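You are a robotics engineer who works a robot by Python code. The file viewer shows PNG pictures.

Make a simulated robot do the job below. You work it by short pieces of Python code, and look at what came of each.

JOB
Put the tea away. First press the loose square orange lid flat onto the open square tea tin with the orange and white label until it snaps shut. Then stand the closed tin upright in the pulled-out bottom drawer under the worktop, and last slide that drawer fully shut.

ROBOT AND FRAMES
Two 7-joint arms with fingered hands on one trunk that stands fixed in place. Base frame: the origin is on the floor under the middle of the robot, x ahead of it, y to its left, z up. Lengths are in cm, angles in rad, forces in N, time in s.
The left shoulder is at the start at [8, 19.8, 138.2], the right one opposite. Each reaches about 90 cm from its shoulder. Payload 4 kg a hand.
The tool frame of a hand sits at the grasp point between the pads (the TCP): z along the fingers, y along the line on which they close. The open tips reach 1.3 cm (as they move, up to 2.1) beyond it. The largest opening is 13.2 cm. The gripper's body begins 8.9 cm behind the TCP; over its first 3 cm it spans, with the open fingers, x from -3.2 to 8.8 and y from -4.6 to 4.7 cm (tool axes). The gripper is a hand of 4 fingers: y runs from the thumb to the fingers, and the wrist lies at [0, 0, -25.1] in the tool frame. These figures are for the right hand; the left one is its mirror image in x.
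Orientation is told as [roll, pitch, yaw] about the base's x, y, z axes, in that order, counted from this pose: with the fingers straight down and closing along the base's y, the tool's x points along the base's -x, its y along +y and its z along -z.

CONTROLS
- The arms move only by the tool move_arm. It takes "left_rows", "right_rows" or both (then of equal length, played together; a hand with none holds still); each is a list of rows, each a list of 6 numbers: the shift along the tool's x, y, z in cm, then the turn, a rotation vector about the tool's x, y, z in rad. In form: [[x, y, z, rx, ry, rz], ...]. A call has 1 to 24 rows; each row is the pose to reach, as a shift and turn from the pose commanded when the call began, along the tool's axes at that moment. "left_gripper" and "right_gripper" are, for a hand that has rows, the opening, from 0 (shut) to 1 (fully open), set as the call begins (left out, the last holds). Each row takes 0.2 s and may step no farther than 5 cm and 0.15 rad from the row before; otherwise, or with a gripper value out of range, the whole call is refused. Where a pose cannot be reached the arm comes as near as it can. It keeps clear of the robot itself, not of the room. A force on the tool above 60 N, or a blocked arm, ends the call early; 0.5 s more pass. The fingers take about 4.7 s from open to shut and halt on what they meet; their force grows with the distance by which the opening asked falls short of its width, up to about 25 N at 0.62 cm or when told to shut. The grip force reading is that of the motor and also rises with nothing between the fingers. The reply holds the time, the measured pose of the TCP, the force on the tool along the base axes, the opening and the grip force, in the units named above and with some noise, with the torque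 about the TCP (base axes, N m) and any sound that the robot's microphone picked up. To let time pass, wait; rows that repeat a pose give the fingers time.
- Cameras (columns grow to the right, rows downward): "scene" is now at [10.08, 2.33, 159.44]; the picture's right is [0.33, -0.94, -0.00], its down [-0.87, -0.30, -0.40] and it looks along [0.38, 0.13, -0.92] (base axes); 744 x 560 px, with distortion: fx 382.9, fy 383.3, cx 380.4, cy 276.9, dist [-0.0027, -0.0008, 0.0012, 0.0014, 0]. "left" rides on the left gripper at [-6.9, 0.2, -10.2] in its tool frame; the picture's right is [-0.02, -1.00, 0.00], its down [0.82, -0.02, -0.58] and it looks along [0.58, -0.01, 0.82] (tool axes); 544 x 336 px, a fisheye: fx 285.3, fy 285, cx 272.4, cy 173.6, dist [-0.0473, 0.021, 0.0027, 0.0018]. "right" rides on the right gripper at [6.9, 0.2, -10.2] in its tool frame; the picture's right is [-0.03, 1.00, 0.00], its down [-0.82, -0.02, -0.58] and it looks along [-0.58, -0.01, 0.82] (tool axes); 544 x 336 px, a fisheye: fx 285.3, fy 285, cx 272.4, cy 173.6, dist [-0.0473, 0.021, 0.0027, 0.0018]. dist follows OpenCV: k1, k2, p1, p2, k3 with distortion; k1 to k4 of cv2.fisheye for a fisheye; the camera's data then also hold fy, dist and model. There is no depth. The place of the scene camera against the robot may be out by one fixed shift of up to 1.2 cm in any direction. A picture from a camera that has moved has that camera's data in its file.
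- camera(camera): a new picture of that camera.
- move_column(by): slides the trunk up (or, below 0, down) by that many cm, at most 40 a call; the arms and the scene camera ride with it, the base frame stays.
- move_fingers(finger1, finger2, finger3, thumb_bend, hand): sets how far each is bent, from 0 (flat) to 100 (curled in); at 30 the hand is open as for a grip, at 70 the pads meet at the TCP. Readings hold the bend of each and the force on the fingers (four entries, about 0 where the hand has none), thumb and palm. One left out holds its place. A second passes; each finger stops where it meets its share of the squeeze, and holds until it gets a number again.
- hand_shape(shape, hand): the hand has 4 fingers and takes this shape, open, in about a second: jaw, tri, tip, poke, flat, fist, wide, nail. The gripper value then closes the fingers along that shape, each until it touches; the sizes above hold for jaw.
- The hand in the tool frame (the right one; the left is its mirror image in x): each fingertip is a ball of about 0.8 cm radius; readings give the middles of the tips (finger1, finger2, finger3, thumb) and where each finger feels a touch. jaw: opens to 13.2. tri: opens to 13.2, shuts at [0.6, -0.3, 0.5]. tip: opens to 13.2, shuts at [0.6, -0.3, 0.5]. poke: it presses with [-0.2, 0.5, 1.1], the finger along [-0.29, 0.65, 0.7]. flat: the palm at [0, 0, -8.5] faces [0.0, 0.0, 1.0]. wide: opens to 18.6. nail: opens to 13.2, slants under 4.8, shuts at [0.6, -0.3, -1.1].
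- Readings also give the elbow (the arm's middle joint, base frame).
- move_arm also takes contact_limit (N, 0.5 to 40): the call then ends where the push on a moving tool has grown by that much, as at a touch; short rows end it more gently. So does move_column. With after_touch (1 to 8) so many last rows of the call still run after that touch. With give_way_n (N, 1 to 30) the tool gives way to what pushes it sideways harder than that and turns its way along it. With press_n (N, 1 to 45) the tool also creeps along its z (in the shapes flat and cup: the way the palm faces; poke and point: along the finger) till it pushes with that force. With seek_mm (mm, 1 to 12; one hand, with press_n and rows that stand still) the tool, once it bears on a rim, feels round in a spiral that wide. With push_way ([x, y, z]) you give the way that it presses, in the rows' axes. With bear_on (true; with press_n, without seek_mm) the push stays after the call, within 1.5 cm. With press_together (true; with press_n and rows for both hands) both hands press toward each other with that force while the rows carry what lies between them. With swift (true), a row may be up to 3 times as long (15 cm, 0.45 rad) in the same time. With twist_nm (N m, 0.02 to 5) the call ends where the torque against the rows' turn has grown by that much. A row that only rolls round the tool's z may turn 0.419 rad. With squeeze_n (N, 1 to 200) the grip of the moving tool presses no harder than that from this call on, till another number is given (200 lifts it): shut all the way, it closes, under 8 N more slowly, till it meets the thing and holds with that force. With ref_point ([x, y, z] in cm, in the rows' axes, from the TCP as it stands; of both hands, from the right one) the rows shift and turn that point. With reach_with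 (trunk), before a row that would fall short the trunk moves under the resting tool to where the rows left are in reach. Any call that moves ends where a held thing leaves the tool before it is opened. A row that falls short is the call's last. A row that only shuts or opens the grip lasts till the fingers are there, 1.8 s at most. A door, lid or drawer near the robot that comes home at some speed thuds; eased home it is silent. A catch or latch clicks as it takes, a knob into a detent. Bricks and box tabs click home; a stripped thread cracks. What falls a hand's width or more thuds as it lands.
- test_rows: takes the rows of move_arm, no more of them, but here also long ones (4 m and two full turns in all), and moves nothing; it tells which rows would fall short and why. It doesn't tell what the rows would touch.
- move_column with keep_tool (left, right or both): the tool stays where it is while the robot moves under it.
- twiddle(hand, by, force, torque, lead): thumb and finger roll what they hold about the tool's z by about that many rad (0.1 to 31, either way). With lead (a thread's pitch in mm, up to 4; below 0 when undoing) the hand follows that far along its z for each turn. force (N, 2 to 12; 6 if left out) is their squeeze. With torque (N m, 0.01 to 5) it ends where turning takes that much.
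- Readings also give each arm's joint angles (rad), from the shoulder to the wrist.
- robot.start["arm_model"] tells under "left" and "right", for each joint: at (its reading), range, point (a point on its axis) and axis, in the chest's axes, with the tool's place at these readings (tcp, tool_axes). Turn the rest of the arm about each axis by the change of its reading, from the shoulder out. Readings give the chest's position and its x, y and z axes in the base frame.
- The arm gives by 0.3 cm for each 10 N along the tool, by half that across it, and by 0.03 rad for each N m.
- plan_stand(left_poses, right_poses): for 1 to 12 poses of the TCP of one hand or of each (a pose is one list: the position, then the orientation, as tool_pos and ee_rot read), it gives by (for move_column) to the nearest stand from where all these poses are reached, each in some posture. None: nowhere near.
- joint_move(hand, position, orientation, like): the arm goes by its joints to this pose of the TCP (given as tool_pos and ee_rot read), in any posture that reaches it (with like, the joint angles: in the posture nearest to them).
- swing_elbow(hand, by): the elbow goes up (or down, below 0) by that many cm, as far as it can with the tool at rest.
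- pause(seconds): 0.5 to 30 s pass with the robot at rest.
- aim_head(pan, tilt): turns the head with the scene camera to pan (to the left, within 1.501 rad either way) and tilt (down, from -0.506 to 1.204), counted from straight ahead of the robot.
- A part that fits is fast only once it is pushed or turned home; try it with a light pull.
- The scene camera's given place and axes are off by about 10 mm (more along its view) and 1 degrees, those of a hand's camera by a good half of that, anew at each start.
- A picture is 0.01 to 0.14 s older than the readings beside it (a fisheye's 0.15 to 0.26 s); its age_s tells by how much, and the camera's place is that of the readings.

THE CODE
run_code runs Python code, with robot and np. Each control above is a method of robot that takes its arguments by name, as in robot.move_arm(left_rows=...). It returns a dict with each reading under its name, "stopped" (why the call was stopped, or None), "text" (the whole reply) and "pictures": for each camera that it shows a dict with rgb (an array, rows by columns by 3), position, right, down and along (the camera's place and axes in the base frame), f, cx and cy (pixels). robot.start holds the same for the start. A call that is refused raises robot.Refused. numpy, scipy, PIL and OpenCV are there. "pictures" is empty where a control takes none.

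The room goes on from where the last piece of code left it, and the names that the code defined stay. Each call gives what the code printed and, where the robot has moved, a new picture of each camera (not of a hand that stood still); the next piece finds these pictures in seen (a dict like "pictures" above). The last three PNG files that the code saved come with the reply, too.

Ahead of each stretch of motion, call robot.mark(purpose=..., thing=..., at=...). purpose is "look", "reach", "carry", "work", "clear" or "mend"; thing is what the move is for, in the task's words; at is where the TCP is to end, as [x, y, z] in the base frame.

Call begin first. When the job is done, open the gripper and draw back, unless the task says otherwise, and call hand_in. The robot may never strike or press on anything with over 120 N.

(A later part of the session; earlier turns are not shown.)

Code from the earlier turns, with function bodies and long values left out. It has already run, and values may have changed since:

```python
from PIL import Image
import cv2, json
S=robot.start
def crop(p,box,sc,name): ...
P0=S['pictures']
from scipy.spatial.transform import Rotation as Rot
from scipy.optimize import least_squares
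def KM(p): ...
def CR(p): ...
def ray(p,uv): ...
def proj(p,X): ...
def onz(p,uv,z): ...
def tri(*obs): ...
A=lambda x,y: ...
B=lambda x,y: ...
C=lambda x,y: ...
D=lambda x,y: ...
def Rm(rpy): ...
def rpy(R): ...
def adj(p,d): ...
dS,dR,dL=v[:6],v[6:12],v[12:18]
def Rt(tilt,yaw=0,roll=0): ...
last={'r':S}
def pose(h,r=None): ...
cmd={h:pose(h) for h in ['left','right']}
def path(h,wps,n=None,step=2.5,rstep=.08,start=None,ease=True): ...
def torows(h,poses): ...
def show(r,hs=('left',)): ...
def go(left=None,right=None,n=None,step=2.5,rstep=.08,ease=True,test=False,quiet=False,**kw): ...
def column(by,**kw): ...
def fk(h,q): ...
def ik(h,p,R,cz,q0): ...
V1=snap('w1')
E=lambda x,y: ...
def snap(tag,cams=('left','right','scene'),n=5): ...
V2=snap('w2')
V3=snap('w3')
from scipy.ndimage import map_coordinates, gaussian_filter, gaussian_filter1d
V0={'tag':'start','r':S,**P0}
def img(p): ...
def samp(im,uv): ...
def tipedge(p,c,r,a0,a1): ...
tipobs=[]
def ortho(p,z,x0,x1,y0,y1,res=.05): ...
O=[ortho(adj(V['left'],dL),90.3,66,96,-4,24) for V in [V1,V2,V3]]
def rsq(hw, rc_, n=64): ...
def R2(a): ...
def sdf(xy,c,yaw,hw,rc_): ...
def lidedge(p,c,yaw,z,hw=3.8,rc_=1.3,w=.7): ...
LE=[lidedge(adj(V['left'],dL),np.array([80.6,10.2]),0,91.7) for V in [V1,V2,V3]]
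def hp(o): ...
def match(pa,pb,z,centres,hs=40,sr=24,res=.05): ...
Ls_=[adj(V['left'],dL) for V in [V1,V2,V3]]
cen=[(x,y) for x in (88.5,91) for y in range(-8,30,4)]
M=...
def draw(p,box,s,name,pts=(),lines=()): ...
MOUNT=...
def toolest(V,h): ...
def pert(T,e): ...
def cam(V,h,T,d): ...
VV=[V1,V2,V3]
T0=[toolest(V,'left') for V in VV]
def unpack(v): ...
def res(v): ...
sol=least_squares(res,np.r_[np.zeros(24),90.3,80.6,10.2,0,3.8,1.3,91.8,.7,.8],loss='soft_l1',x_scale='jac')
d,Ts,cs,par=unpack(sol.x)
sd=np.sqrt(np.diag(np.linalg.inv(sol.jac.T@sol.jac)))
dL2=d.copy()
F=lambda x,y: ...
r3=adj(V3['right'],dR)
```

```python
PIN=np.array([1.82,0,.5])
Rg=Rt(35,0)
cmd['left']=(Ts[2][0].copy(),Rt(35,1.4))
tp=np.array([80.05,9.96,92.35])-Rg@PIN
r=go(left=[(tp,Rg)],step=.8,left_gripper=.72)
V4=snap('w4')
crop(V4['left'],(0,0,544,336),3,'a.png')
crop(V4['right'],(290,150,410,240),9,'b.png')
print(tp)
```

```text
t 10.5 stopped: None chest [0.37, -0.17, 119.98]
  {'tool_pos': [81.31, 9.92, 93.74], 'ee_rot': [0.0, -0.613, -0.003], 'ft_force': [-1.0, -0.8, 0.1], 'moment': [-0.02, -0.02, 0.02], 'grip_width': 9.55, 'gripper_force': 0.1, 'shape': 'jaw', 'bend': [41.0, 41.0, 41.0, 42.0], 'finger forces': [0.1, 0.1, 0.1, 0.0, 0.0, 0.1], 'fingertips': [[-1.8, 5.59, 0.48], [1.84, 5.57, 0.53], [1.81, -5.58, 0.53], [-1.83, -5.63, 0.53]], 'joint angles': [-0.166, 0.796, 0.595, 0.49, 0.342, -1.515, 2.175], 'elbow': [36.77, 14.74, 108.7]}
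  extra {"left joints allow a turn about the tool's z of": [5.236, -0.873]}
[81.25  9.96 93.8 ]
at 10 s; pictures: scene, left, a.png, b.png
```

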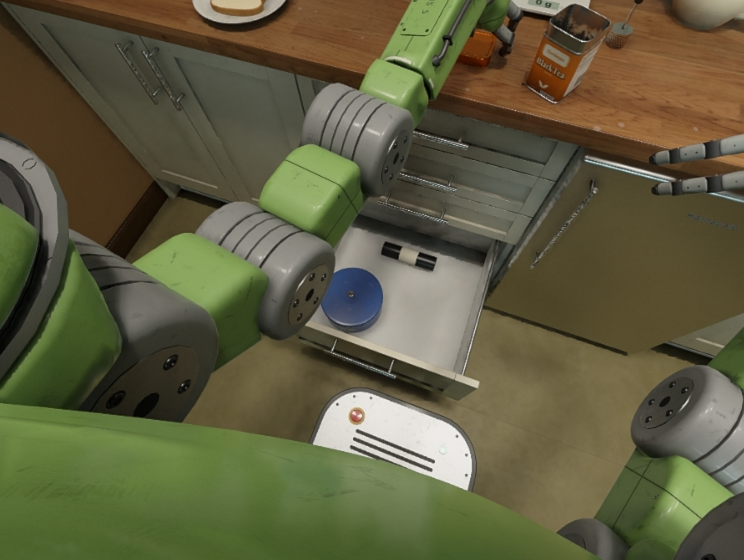

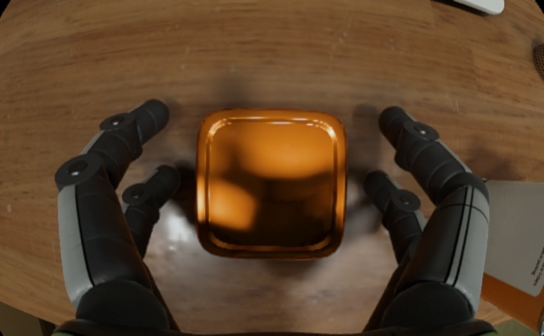

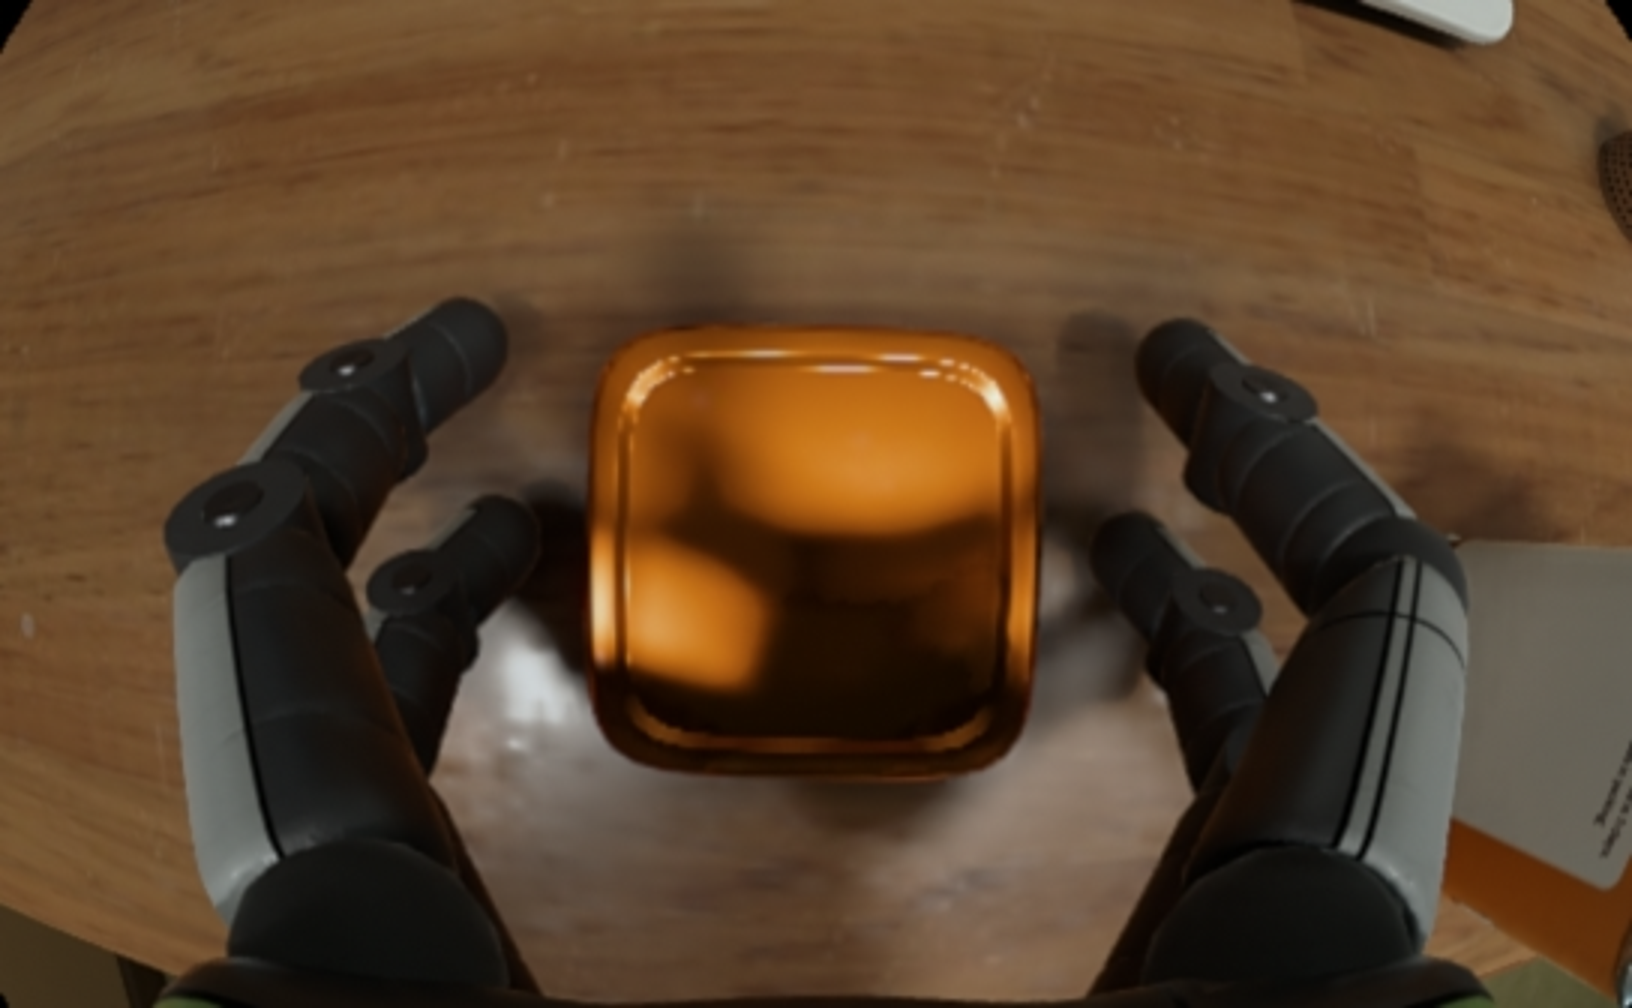

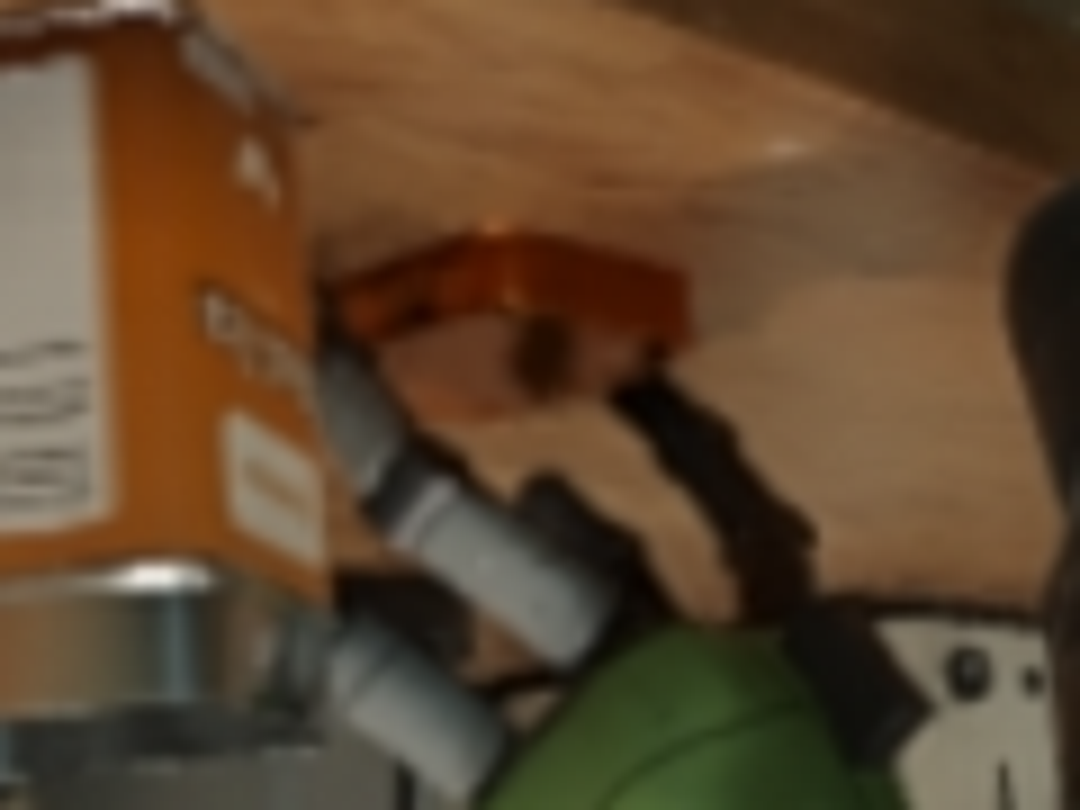

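```python
r=go(left=[(tp+[-.12,0,-1.0],Rg)],n=10,ease=False,contact_limit=2.5)
print(r['text'][:900])
```

```text
t 12.1 stopped: stopped in row 6 (left hand): the force on the tool changed by as much as was asked; the commanded pose now lies on the row's line, as far along as the tool got chest [0.36, -0.17, 119.98]
  {'tool_pos': [81.26, 10.09, 93.52], 'ee_rot': [0.0, -0.613, -0.003], 'ft_force': [-0.4, 0.0, 1.1], 'moment': [-0.04, -0.04, -0.02], 'grip_width': 9.54, 'gripper_force': 0.0, 'shape': 'jaw', 'bend': [41.0, 41.0, 41.0, 41.0], 'finger forces': [0.0, 0.1, 0.2, 0.0, 0.2, 0.1], 'fingertips': [[-1.8, 5.59, 0.48], [1.84, 5.57, 0.53], [1.81, -5.58, 0.53], [-1.83, -5.63, 0.53]], 'touch': [None, None, [2.25, -5.91, 1.48], None], 'joint angles': [-0.164, 0.789, 0.595, 0.492, 0.342, -1.51, 2.173], 'elbow': [36.75, 15.12, 108.46]}
  extra {"left joints allow a turn about the tool's z of": [5.236, -0.873], 'stopped in row 6 (left hand)': "the force on the tool changed by as much as was asked; the commanded pose now lies on the row's line, as far along as the tool got"}
time: 12.1
left_tool_pos: [81.26, 10.09, 93.52]
left_ee_rot: [0.0, -0.613, -0.003]
left_ft_force: [-0.4, 0.0, 1.1]
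left_moment: [-0.04, -0.04, -0.02]
left_grip_width: 9.54
left_gripper_force: 0.0
left_shape: jaw
left_bend: [41.0, 41.0, 41.0, 41.0]
left_finger forces: [0.0, 0.1, 0.2, 0.0, 0.2, 0.1]
left_fingertips: [[-1.8, 5.59, 0.48], [1.84, 5.57, 0.53], [1.81, -5.58, 0.53], [-1.83, -5.63, 0.53]]
left_touch: [-, -, [2.25, -5.91, 1.48], -]
left_joint angles: [-0.164, 0.789, 0.595, 0.492, 0.342, -1.51, 2.173]
left_elbow: [36.75, 15.12, 108.46]
right_tool_pos: [53.88, -25.06, 102.93]
right_ee_rot: [0.004, -0.611, 0.622]
right_ft_force: [-0.3, 0.1, 0.2]
right_moment: [0.01, 0.01, 0.02]
right_grip_width: 13.17
right_gripper_force: 0.2
right_shape: jaw
right_bend: [30.0, 30.0, 30.0, 30.0]
right_finger forces: [0.0, 0.1, 0.0, 0.0, 0.0, 0.1]
right_fingertips: [[1.85, 7.34, 0.5], [-1.83, 7.34, 0.
at 12 s; pictures: scene, left
```

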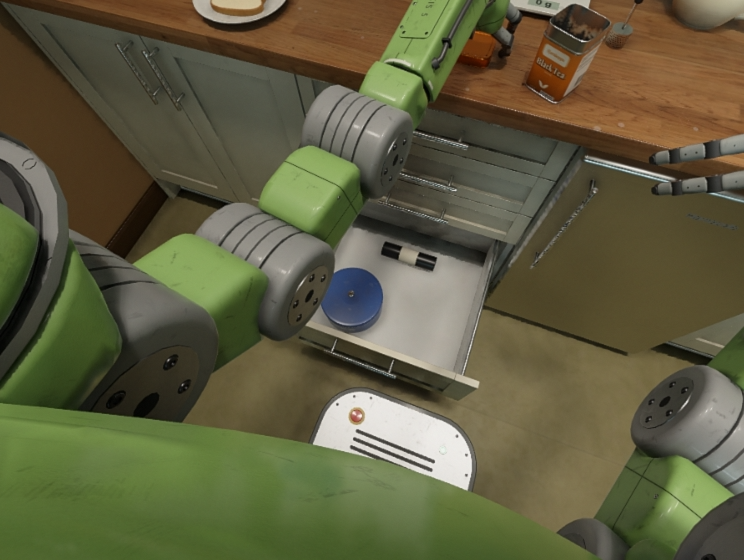

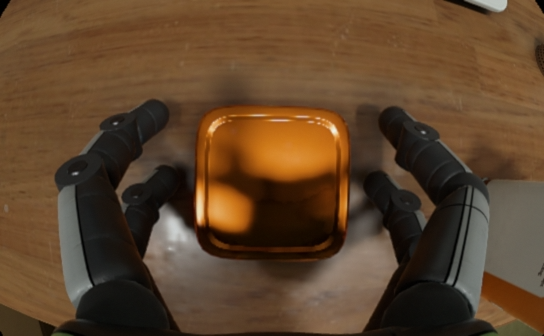

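```python
r=robot.move_fingers(finger2=56,finger3=56,hand='left'); last['r']=r; show(r)
V5=snap('grip')
crop(V5['left'],(0,0,544,336),3,'a.png')
crop(V5['right'],(290,150,410,240),9,'b.png')
```

```text
t 13.0 stopped: None chest [0.33, -0.18, 119.99]
  {'tool_pos': [81.2, 10.05, 93.58], 'ee_rot': [0.0, -0.613, -0.003], 'ft_force': [0.0, -0.6, 2.4], 'mean force': [0.22, -0.1, 1.31], 'moment': [0.01, 0.01, -0.02], 'grip_width': 9.65, 'gripper_force': 8.0, 'shape': 'fingers', 'bend': [41.0, 47.0, 47.0, 42.0], 'finger forces': [0.0, 8.0, 8.1, 0.1, 0.0, 0.0], 'fingertips': [[-1.8, 5.59, 0.48], [1.83, 4.59, 0.56], [1.74, -4.57, 0.61], [-1.83, -5.63, 0.53]], 'touch': [None, [1.89, 4.18, 0.7], [1.86, -4.2, 0.73], None], 'joint angles': [-0.164, 0.789, 0.595, 0.492, 0.34, -1.51, 2.173], 'elbow': [37.2, 15.09, 108.62]}
at 13 s; pictures: scene, a.png, b.png
```

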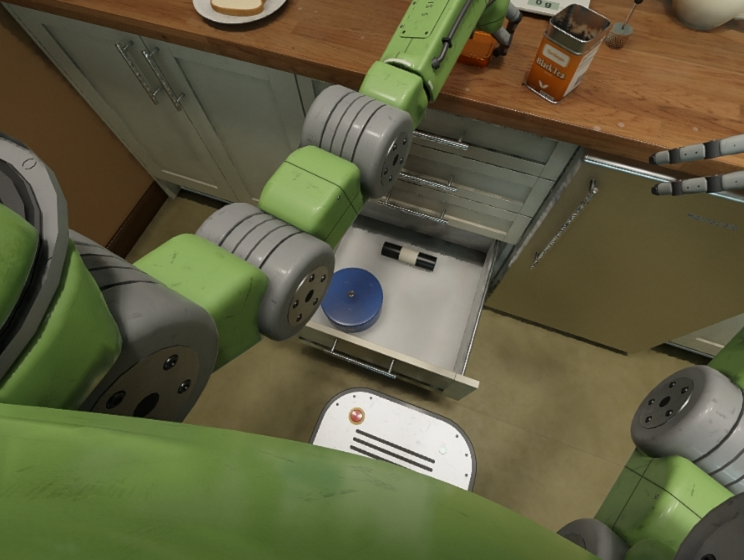

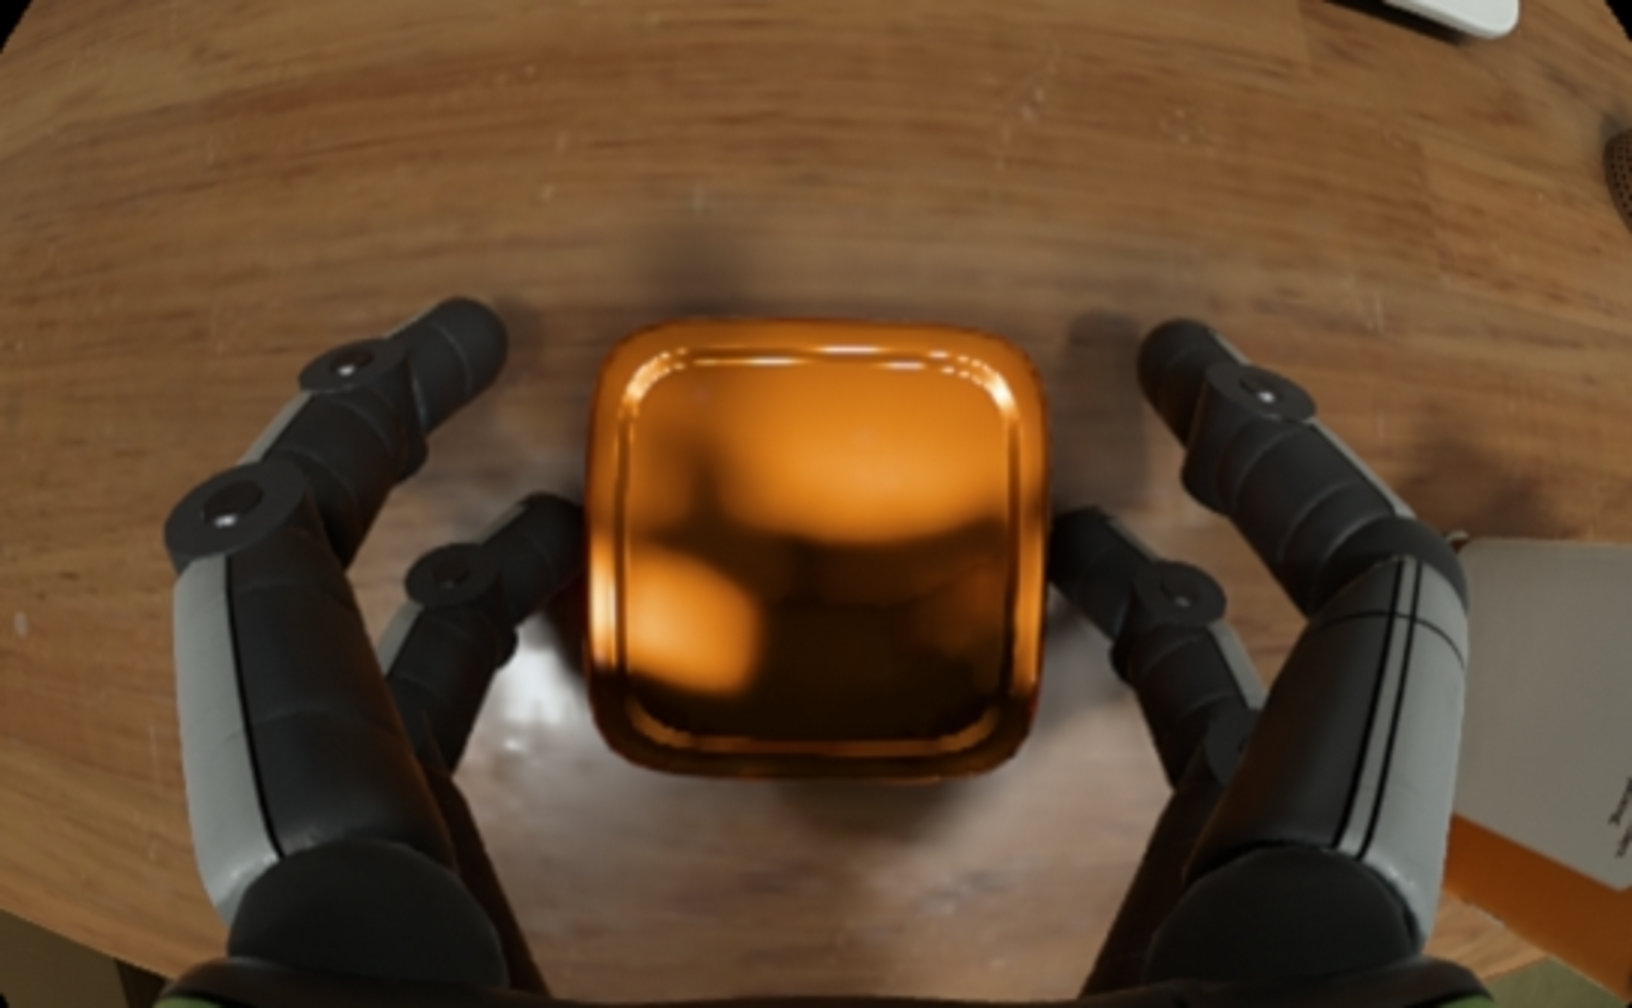

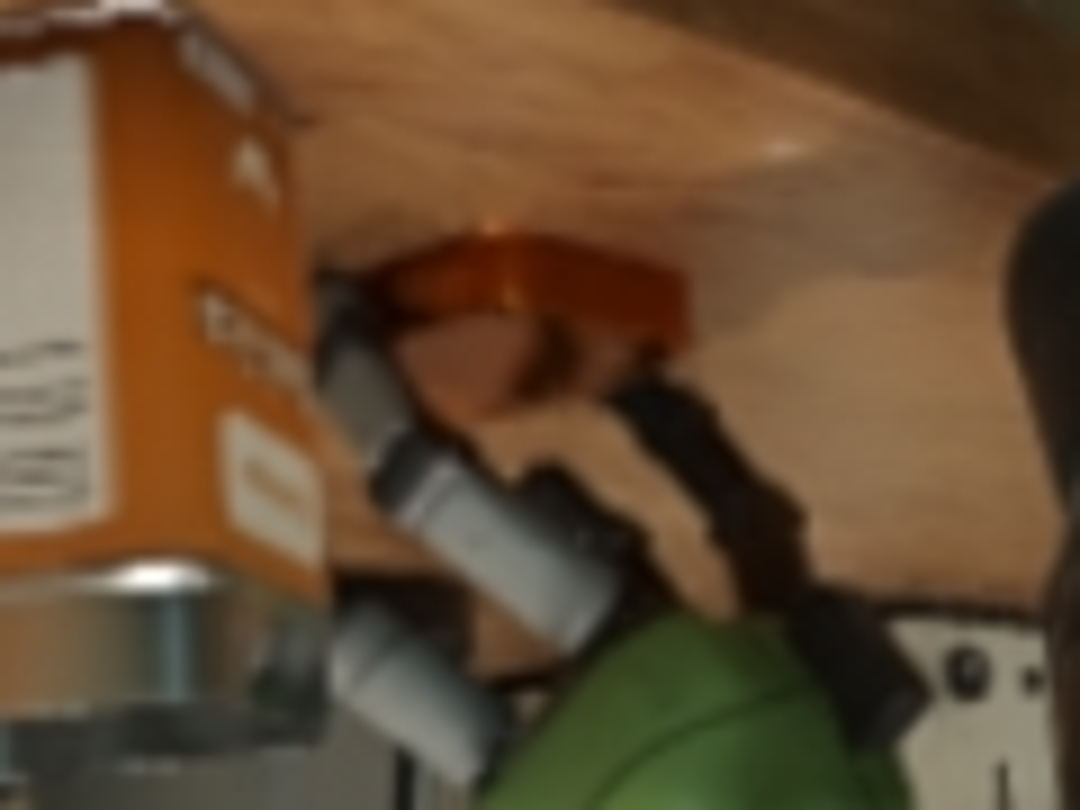

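```python
robot.mark(purpose='carry',thing='loose square orange lid',at=[77.4,-6.6,104.8])
cmd['left']=(np.array([81.22,9.98,93.5]),Rg)
r=go(left=[([81.1,9.98,97.5],Rg)],n=5)
V6=snap('lift')
crop(V6['left'],(0,0,544,336),3,'a.png')
crop(V6['right'],(290,150,410,240),9,'b.png')
```

```text
t 14.5 stopped: None chest [0.37, -0.18, 119.98]
  {'tool_pos': [80.97, 10.07, 97.48], 'ee_rot': [0.001, -0.613, -0.005], 'ft_force': [-0.4, 0.5, 0.1], 'moment': [-0.01, 0.01, 0.02], 'grip_width': 9.65, 'gripper_force': 7.6, 'shape': 'fingers', 'bend': [41.0, 47.0, 47.0, 42.0], 'finger forces': [0.1, 7.3, 7.3, 0.0, 0.0, 0.0], 'fingertips': [[-1.8, 5.59, 0.48], [1.83, 4.59, 0.56], [1.74, -4.57, 0.61], [-1.83, -5.63, 0.53]], 'touch': [None, [1.84, 4.11, 0.62], [1.86, -4.13, 0.59], None], 'joint angles': [-0.164, 0.817, 0.654, 0.476, 0.377, -1.599, 2.201], 'elbow': [36.87, 14.78, 110.63]}
  extra {"left joints allow a turn about the tool's z of": [5.236, -0.873]}
at 14 s; pictures: scene, left, a.png, b.png
```

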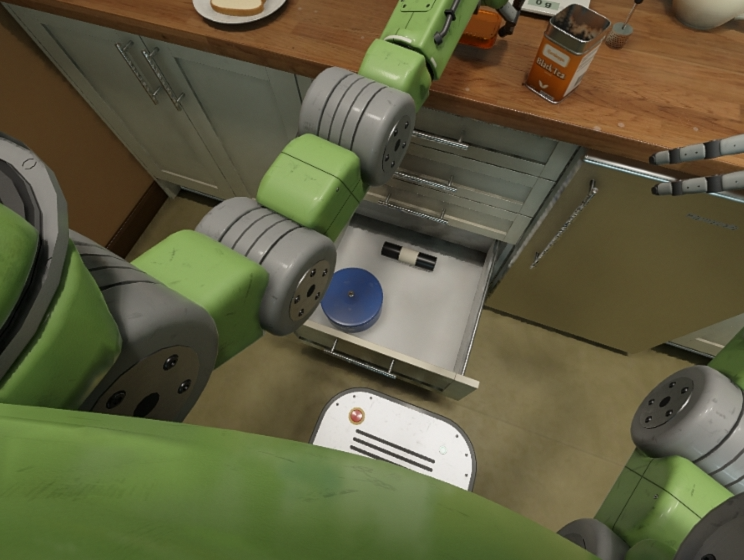

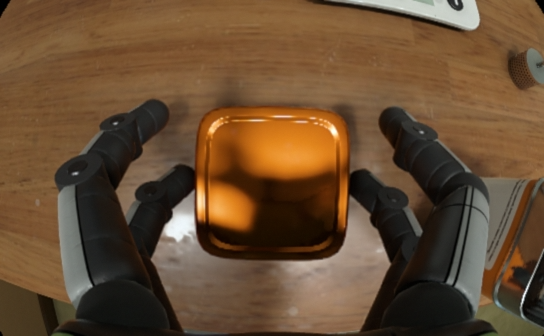

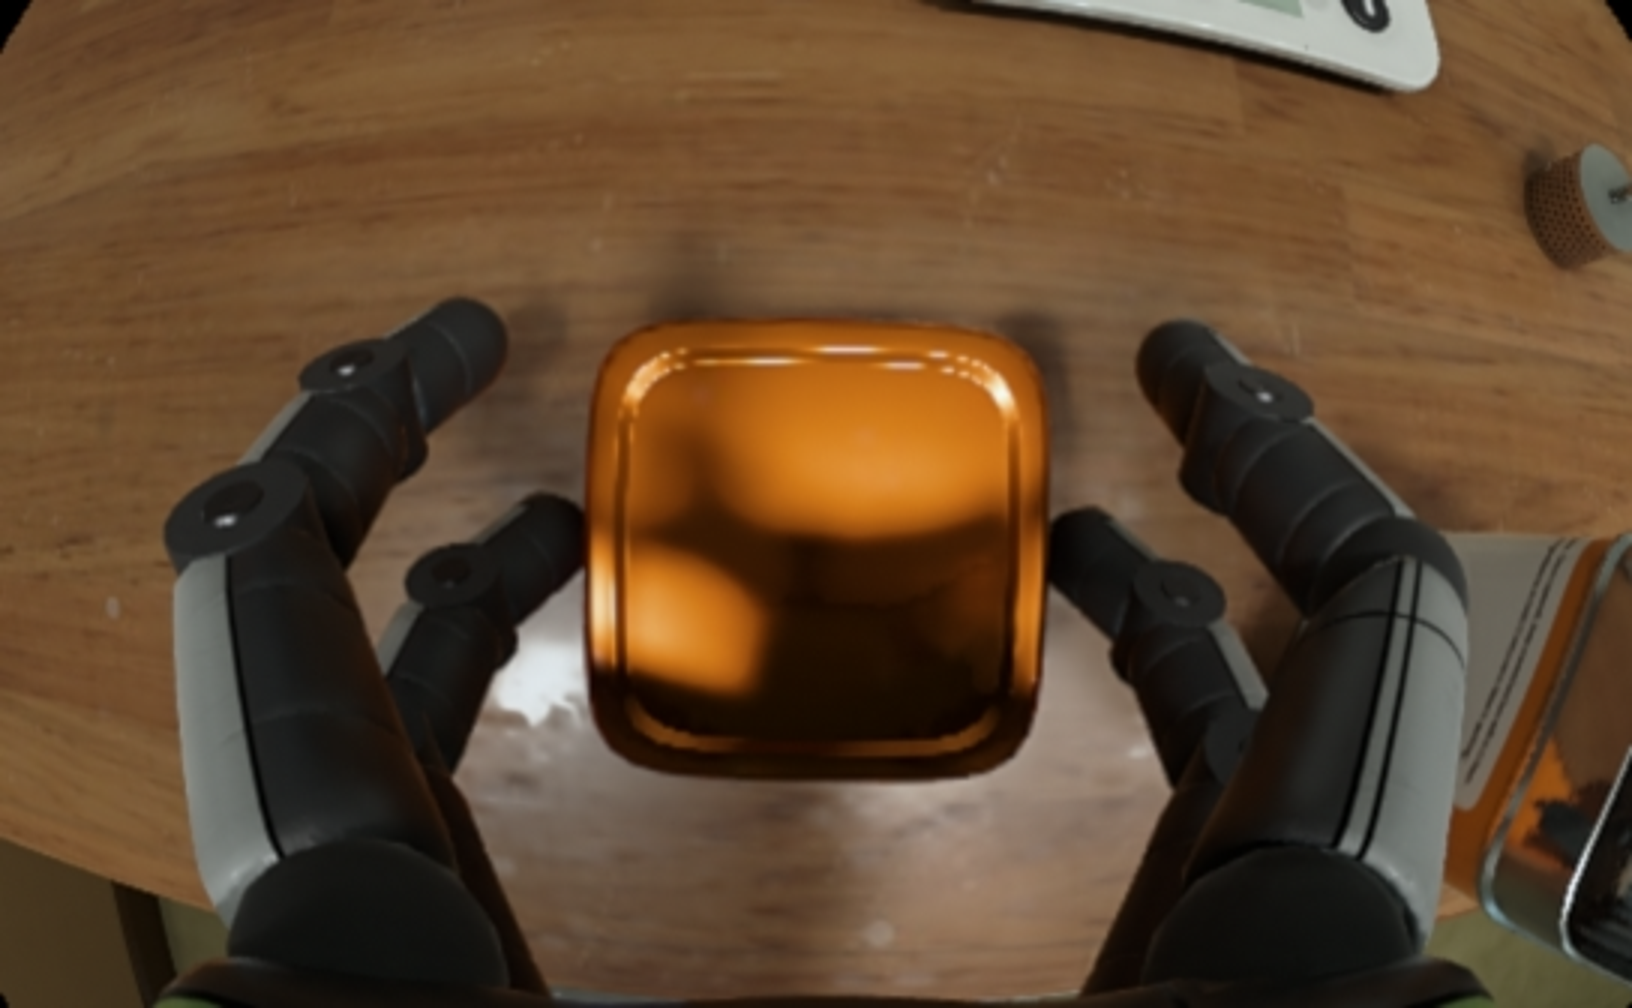

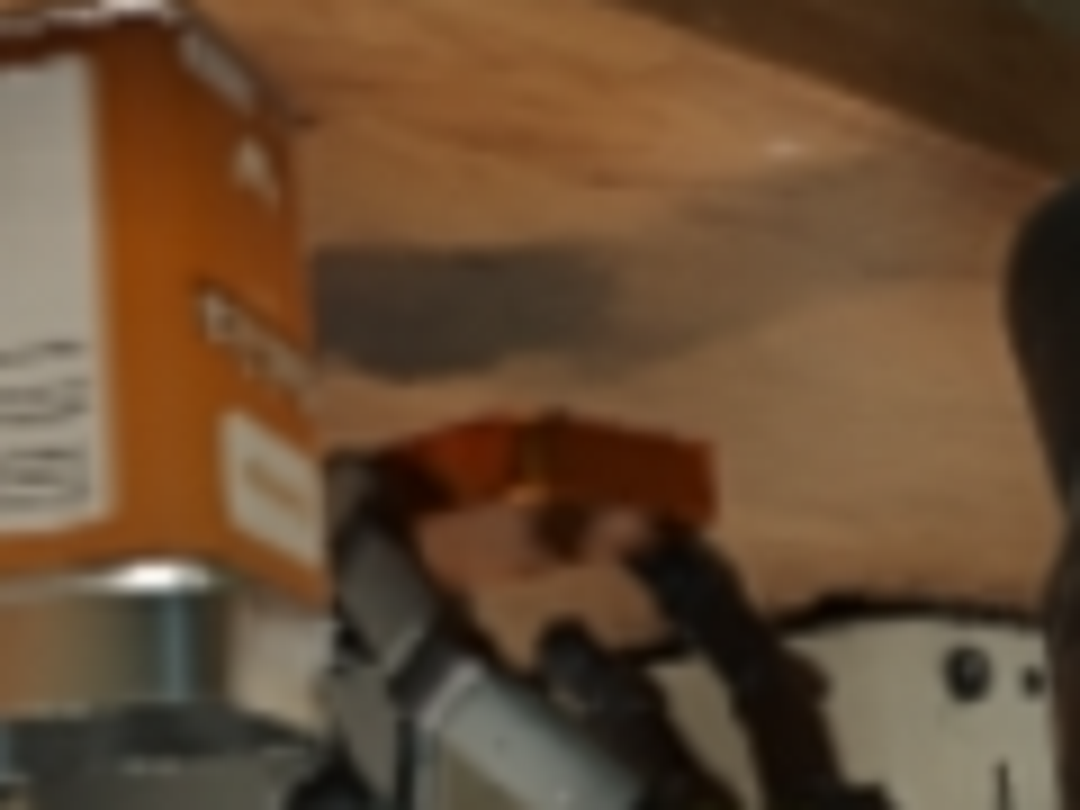

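```python
def at(pin,R): return (np.array(pin,float)-R@PIN,R)
wps=[at([78.6,9.4,101.5],Rt(35,-5)),at([75,5.5,105.8],Rt(35,-15)),at([70.9,-3.4,106.3],Rt(35,-27))]
go(left=wps,test=True,step=1.8)
r=go(left=wps,step=1.7)
V7=snap('pre')
crop(V7['left'],(0,0,544,336),3,'a.png')
crop(V7['right'],(250,130,410,290),7,'b.png')
```

```text
every row is in reach
left fingertips at the last pose, as now bent (base frame): [[76.0, 0.2, 108.3], [73.0, 0.7, 106.2], [68.8, -7.5, 106.2], [70.9, -9.7, 108.3]]
t 18.0 stopped: None chest [0.31, -0.14, 119.73]
  {'tool_pos': [71.86, -3.96, 107.75], 'ee_rot': [0.003, -0.61, -0.469], 'ft_force': [-0.3, 0.2, -0.5], 'moment': [0.02, -0.01, -0.02], 'grip_width': 9.66, 'gripper_force': 7.1, 'shape': 'fingers', 'bend': [41.0, 47.0, 47.0, 42.0], 'finger forces': [0.1, 7.3, 7.2, 0.0, 0.1, 0.0], 'fingertips': [[-1.8, 5.59, 0.48], [1.83, 4.59, 0.56], [1.74, -4.57, 0.61], [-1.83, -5.63, 0.53]], 'touch': [None, [1.73, 4.03, 0.59], [1.78, -4.11, 0.61], None], 'joint angles': [-0.326, 0.712, 1.004, 0.504, 0.726, -1.972, 2.103], 'elbow': [33.66, 11.02, 112.79]}
  extra {"left joints allow a turn about the tool's z of": [5.236, -1.047]}
at 18 s; pictures: scene, left, a.png, b.png
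```

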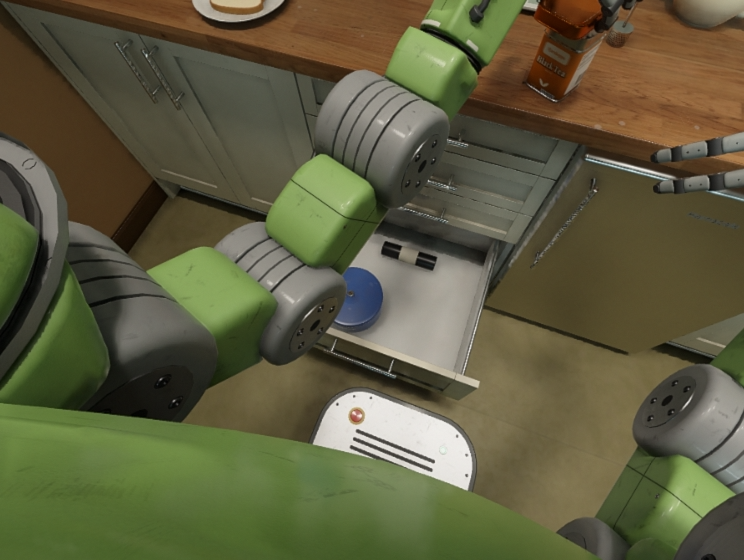

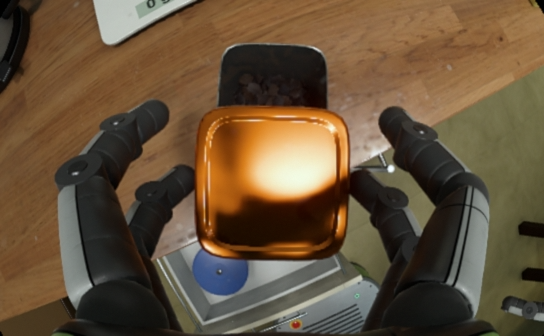

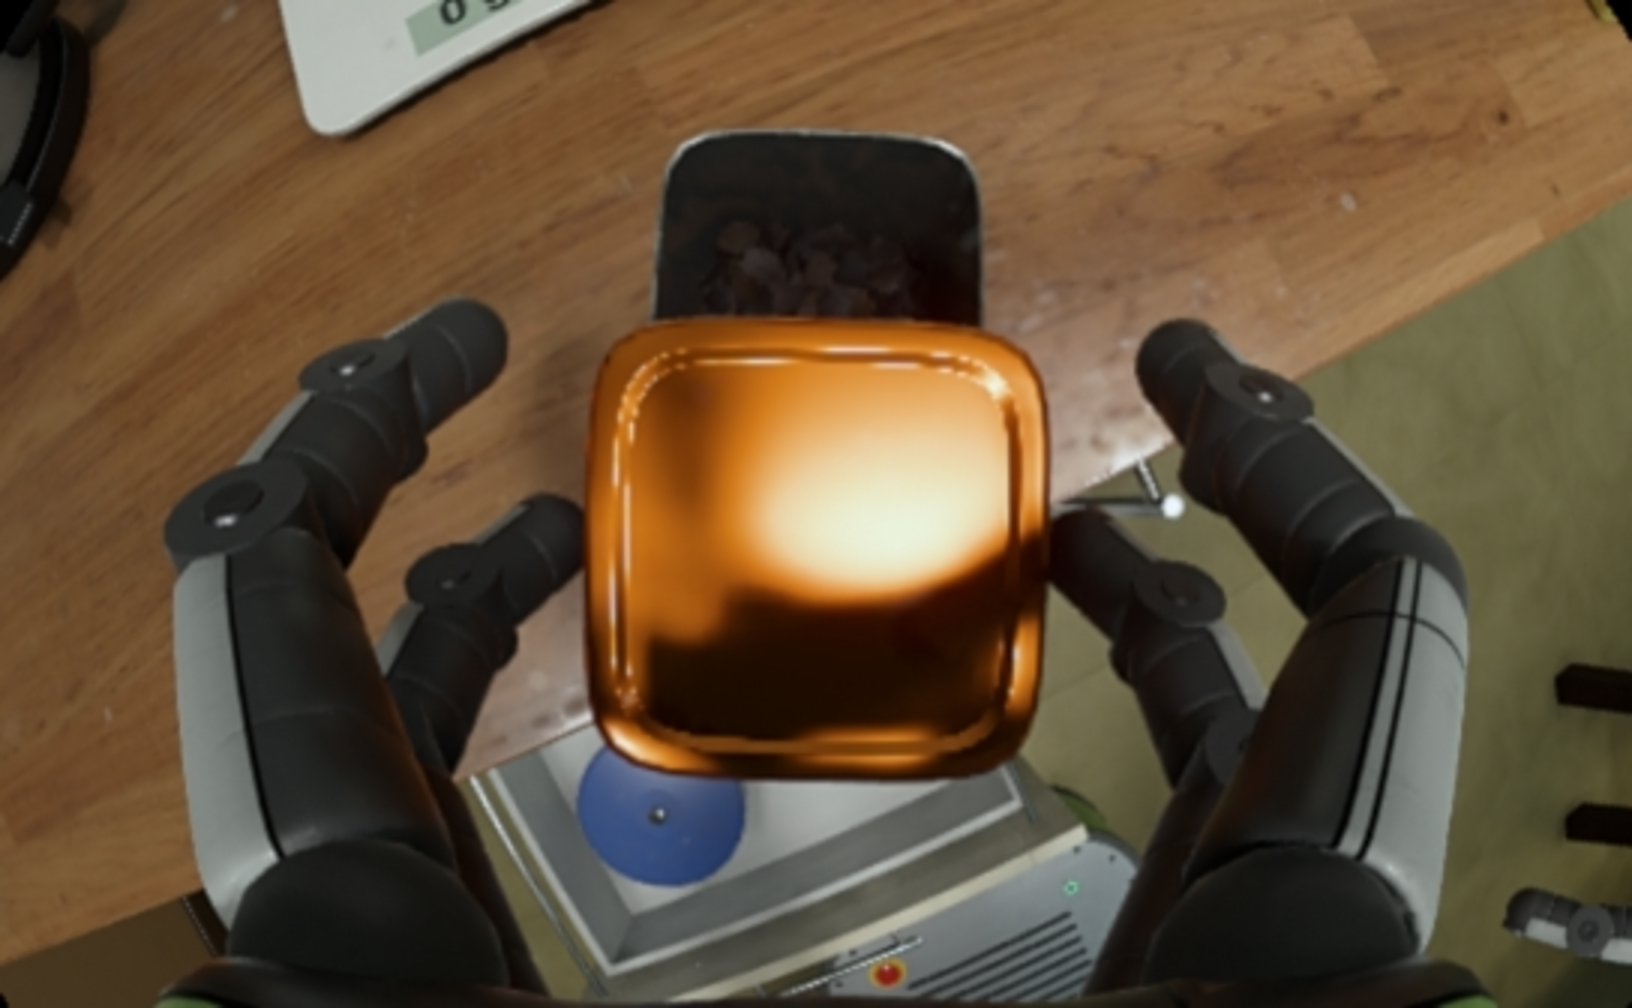

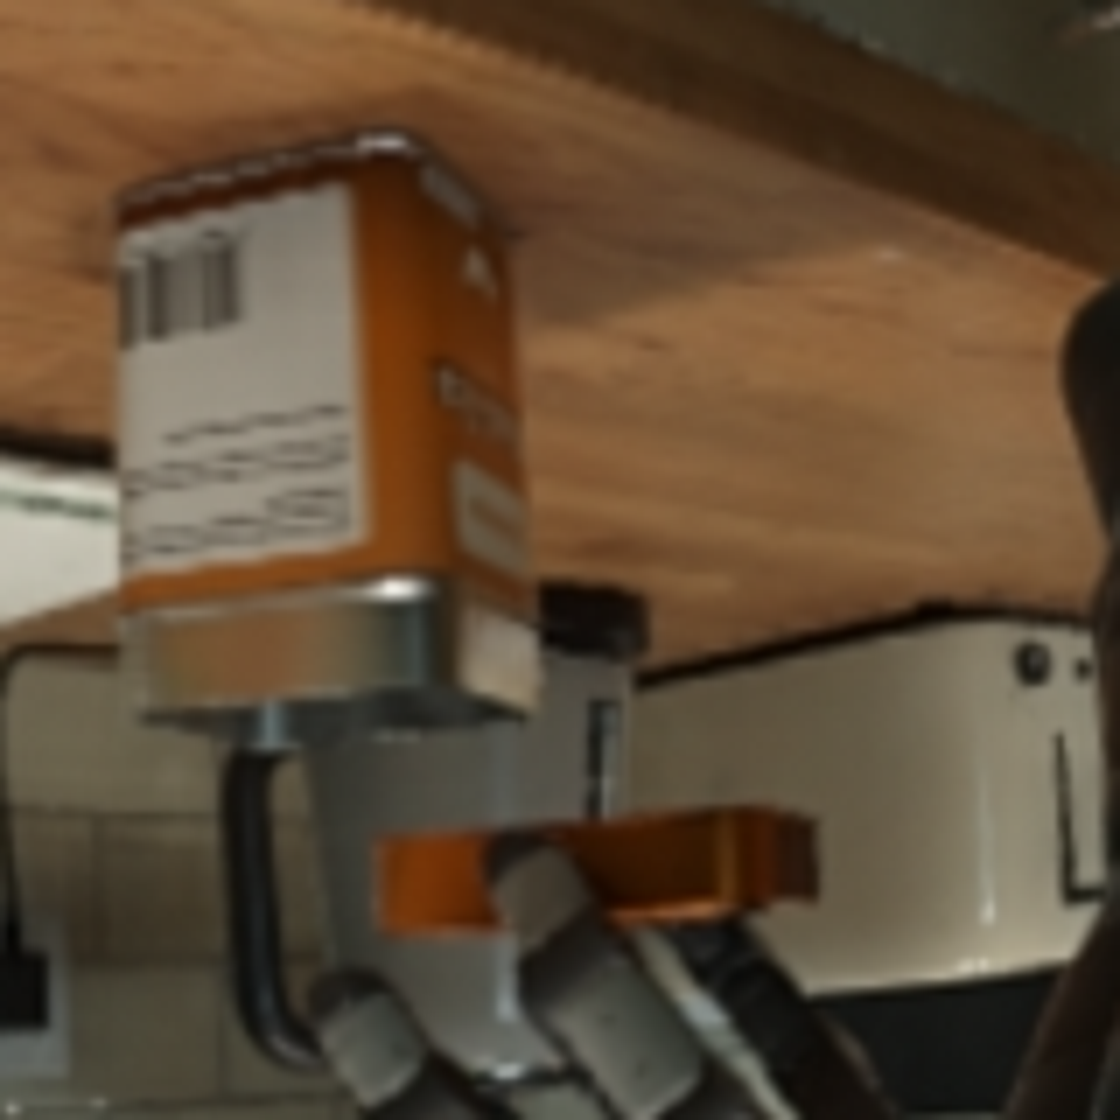

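```python
T7=toolest(V7,'left'); c7=cam(V7,'left',T7,dL2)
T5=toolest(V5,'left'); c5=cam(V5,'left',T5,dL2)
print(T7[0],np.degrees(rpy(T7[1])),T5[0],np.degrees(rpy(T5[1])))
zb=91.0+T7[0][2]-93.5; print('lid bottom',zb)
def fitsq(p,e,z,x0,fix=None):
    X=onz(p,e,z)[:,:2]
    s=least_squares(lambda v:sdf(X,v[:2],v[2],v[3],v[4])/.03,x0,loss='cauchy'); v=s.x
    return v,np.median(np.abs(s.fun))*.03
pc=T7[0]+T7[1]@PIN
le=lidedge(c7,pc[:2],np.radians(-27),zb+1.7,hw=3.72,w=.4)
for dz in (1.5,1.7,1.9):
    v,e=fitsq(c7,le,zb+dz,[*pc[:2],-.47,3.75,1.4]); print('lid',dz,v,np.degrees(v[2]),e)
vl=fitsq(c7,le,zb+1.7,[*pc[:2],-.47,3.75,1.4])[0]
# rim: inner dark edge
P,N=rsq(3.5,1.3,120); yaw=np.radians(-27); c=np.array([76.3,-6.2]); keep=P[:,0]>-.4
P=P[keep]@R2(yaw).T+c; N=N[keep]@R2(yaw).T; t=np.arange(-.7,.7,.01); te=[]
for a,b in zip(P,N):
    uv=proj(c7,np.c_[a+np.outer(t,b),np.full(len(t),102.5)]); g=samp(img(c7)[...,1],uv)
    te.append(uv[np.argmax(gaussian_filter1d(np.minimum(g,90),6,order=1))])
te=np.array(te)
for z in (101.8,102.2,102.6,103):
    v,e=fitsq(c7,te,z,[*c,-.47,3.5,1.3]); print('tin',z,v,np.degrees(v[2]),e,'shift',(v[:2]-vl[:2])@R2(yaw))
draw(V7['left'],(180,30,370,270),5,'a.png',list(te)+list(le))
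G=lambda x,y:(250+(x+.5)/7-.5,130+(y+.5)/7-.5)
r7=adj(V7['right'],dR)
nrm=np.array([*R2(yaw)@[0,1],0]); fw=np.array([*R2(yaw)@[1,0],0])
def onside(uv,c,hw):
    d=ray(r7,uv); X=r7['position']+d*((np.r_[c,0]-r7['position'])@nrm-hw)/(d@nrm); return X
print('tin rim',onside(G(265,701),c,3.55),onside(G(350,692),c,3.55),'shoulder',onside(G(270,594),c,3.7),'bottom',onside(G(270,153),c,3.7))
print('lid bottom',onside(G(440,834),vl[:2],3.72),onside(G(690,812),vl[:2],3.72),'top',onside(G(440,933),vl[:2],3.72),onside(G(690,920),vl[:2],3.72))
```

```text
[ 71.8  -4.  107.7] [  0.16 -34.91 -26.87] [81.18  9.95 93.59] [  0.04 -35.07  -0.15]
lid bottom 105.20059285531835
lid 1.5 [70.69 -3.45 -0.47  3.76  1.44] -26.6561924176657 0.020059835894050693
lid 1.7 [70.7  -3.45 -0.47  3.71  1.41] -26.652997340467138 0.019831348625306333
lid 1.9 [70.71 -3.45 -0.47  3.65  1.39] -26.649829383910003 0.01959865411617656
tin 101.8 [75.92 -6.05 -0.47  3.62  1.59] -27.189810657682074 0.008730825281725973 shift [5.83 0.06]
tin 102.2 [75.82 -5.99 -0.47  3.54  1.56] -27.191308395996646 0.008529599021058876 shift [5.72 0.06]
tin 102.6 [75.72 -5.94 -0.47  3.46  1.52] -27.19281425736109 0.008315471422691734 shift [5.61 0.06]
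tin 103 [75.63 -5.89 -0.47  3.39  1.49] -27.194326959690404 0.008102250338824168 shift [5.49 0.07]
tin rim [ 74.5   -9.27 102.21] [ 72.94  -8.47 102.21] shoulder [ 74.22  -9.29 100.18] bottom [73.92 -9.14 91.09]
lid bottom [ 71.24  -7.9  105.03] [ 67.11  -5.8  105.06] top [ 71.29  -7.93 106.83] [ 67.2   -5.84 106.93]
at 18 s; pictures: a.png
```

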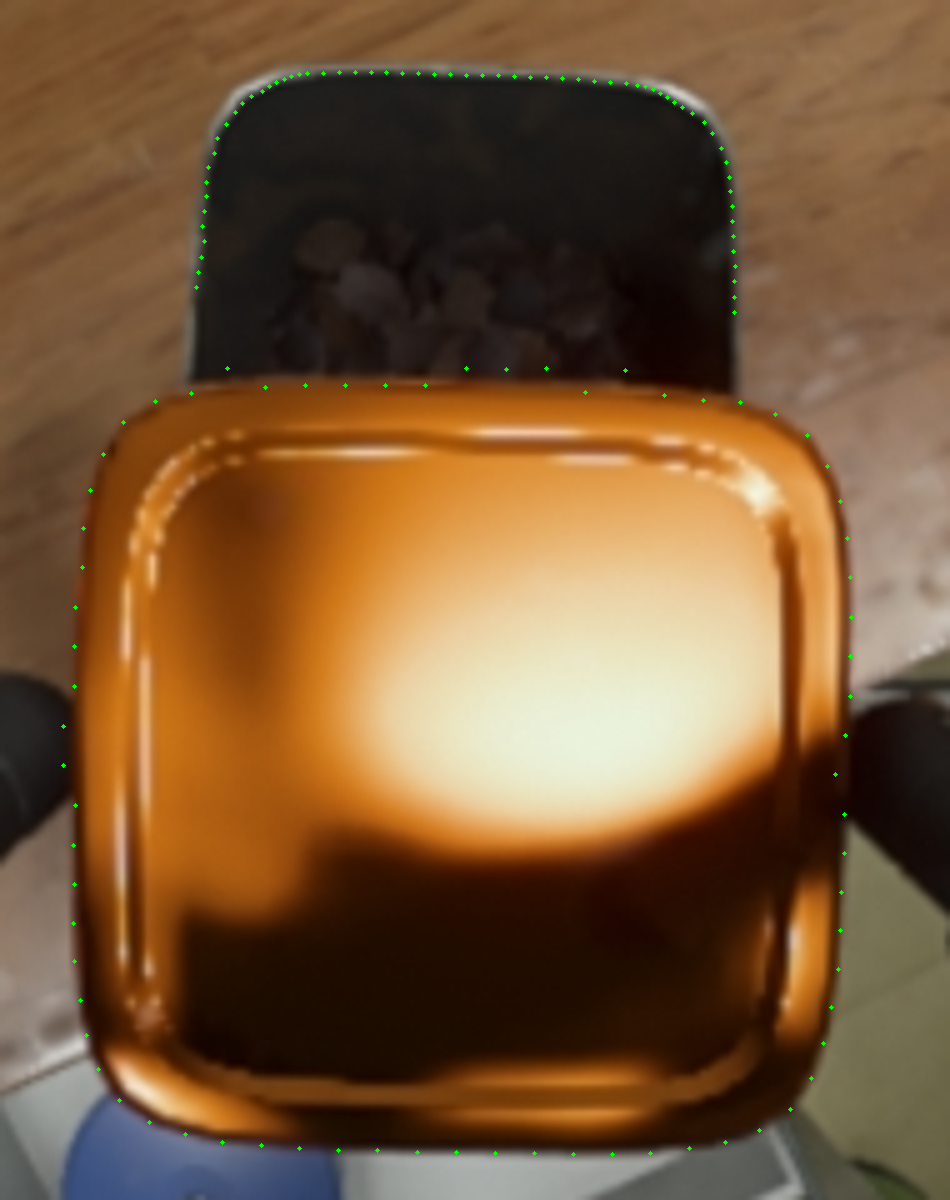

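```python
sh=R2(yaw)@[5.67,.06]
pin=np.array([70.9+sh[0],-3.4+sh[1],106.3-2.3]); Rk=Rt(35,-27.5)
r=go(left=[at(pin+[-.35*sh[0],-.35*sh[1],1.3],Rt(35,-27.3)),at(pin,Rk)],n=7)
V8=snap('hover')
def register(V,ref,cen,z=91.0):
    T=toolest(V,'left')
    ms=match(ref,cam(V,'left',T,dL2),z,cen,hs=30)
    Xa=onz(ref,[m[0] for m in ms],z)
    f=lambda e:np.r_[e[:3]/.1,e[3:]/.003,(onz(cam(V,'left',pert(T,e),dL2),[m[1] for m in ms],z)-Xa)[:,:2].ravel()/.03]
    s=least_squares(f,np.zeros(6),loss='soft_l1'); print('reg',len(ms),s.cost,s.x[:3],np.degrees(s.x[3:]))
    T=pert(T,s.x); return T,cam(V,'left',T,dL2)
tc=np.array([75.78,-5.97])
cen8=[tuple(tc+R2(yaw)@[a,b]) for a,b in [(10,y) for y in (-18,-14,-10,-7,-3,0,3)]+[(8.5,8),(8.5,12),(10,18),(9,22),(7,-22),(10,-22)]]
T8,c8=register(V8,c7,cen8)
zb8=zb+T8[0][2]-T7[0][2]
le8=lidedge(c8,tc,yaw,zb8+1.7,hw=3.72,w=.4); v,e=fitsq(c8,le8,zb8+1.7,[*tc,-.47,3.75,1.4]); print('lid',zb8,v,np.degrees(v[2]),e,'to go',(tc-v[:2])@R2(yaw))
im=Image.fromarray(V8['right']['rgb']).crop((255,190,345,265)).resize((1080,900),Image.BICUBIC).rotate(180); im.save('a.png')
crop(V8['scene'],(510,0,640,110),8,'b.png')
```

```text
t 19.9 stopped: None chest [0.35, -0.13, 119.73]
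  {'tool_pos': [76.97, -6.37, 105.43], 'ee_rot': [0.002, -0.605, -0.478], 'ft_force': [-0.2, -0.2, -0.2], 'moment': [-0.01, 0.01, -0.03], 'grip_width': 9.66, 'gripper_force': 7.0, 'shape': 'fingers', 'bend': [41.0, 47.0, 47.0, 42.0], 'finger forces': [0.0, 7.3, 7.3, 0.1, 0.0, 0.0], 'fingertips': [[-1.8, 5.59, 0.48], [1.83, 4.59, 0.56], [1.74, -4.57, 0.61], [-1.83, -5.63, 0.53]], 'touch': [None, [1.81, 4.1, 0.55], [1.77, -4.12, 0.6], None], 'joint angles': [-0.337, 0.99, 0.67, 0.387, 0.611, -1.735, 1.977], 'elbow': [36.9, 9.74, 115.37]}
  extra {"left joints allow a turn about the tool's z of": [5.061, -1.047]}
reg 9 17.388829392675092 [-0.14 -0.29  0.06] [-0.12  0.02 -0.07]
lid 102.95547618365438 [75.66 -6.22 -0.47  3.72  1.44] -27.12585494905244 0.011923172245787317 to go [-0.01  0.27]
at 20 s; pictures: scene, left, a.png, b.png
```

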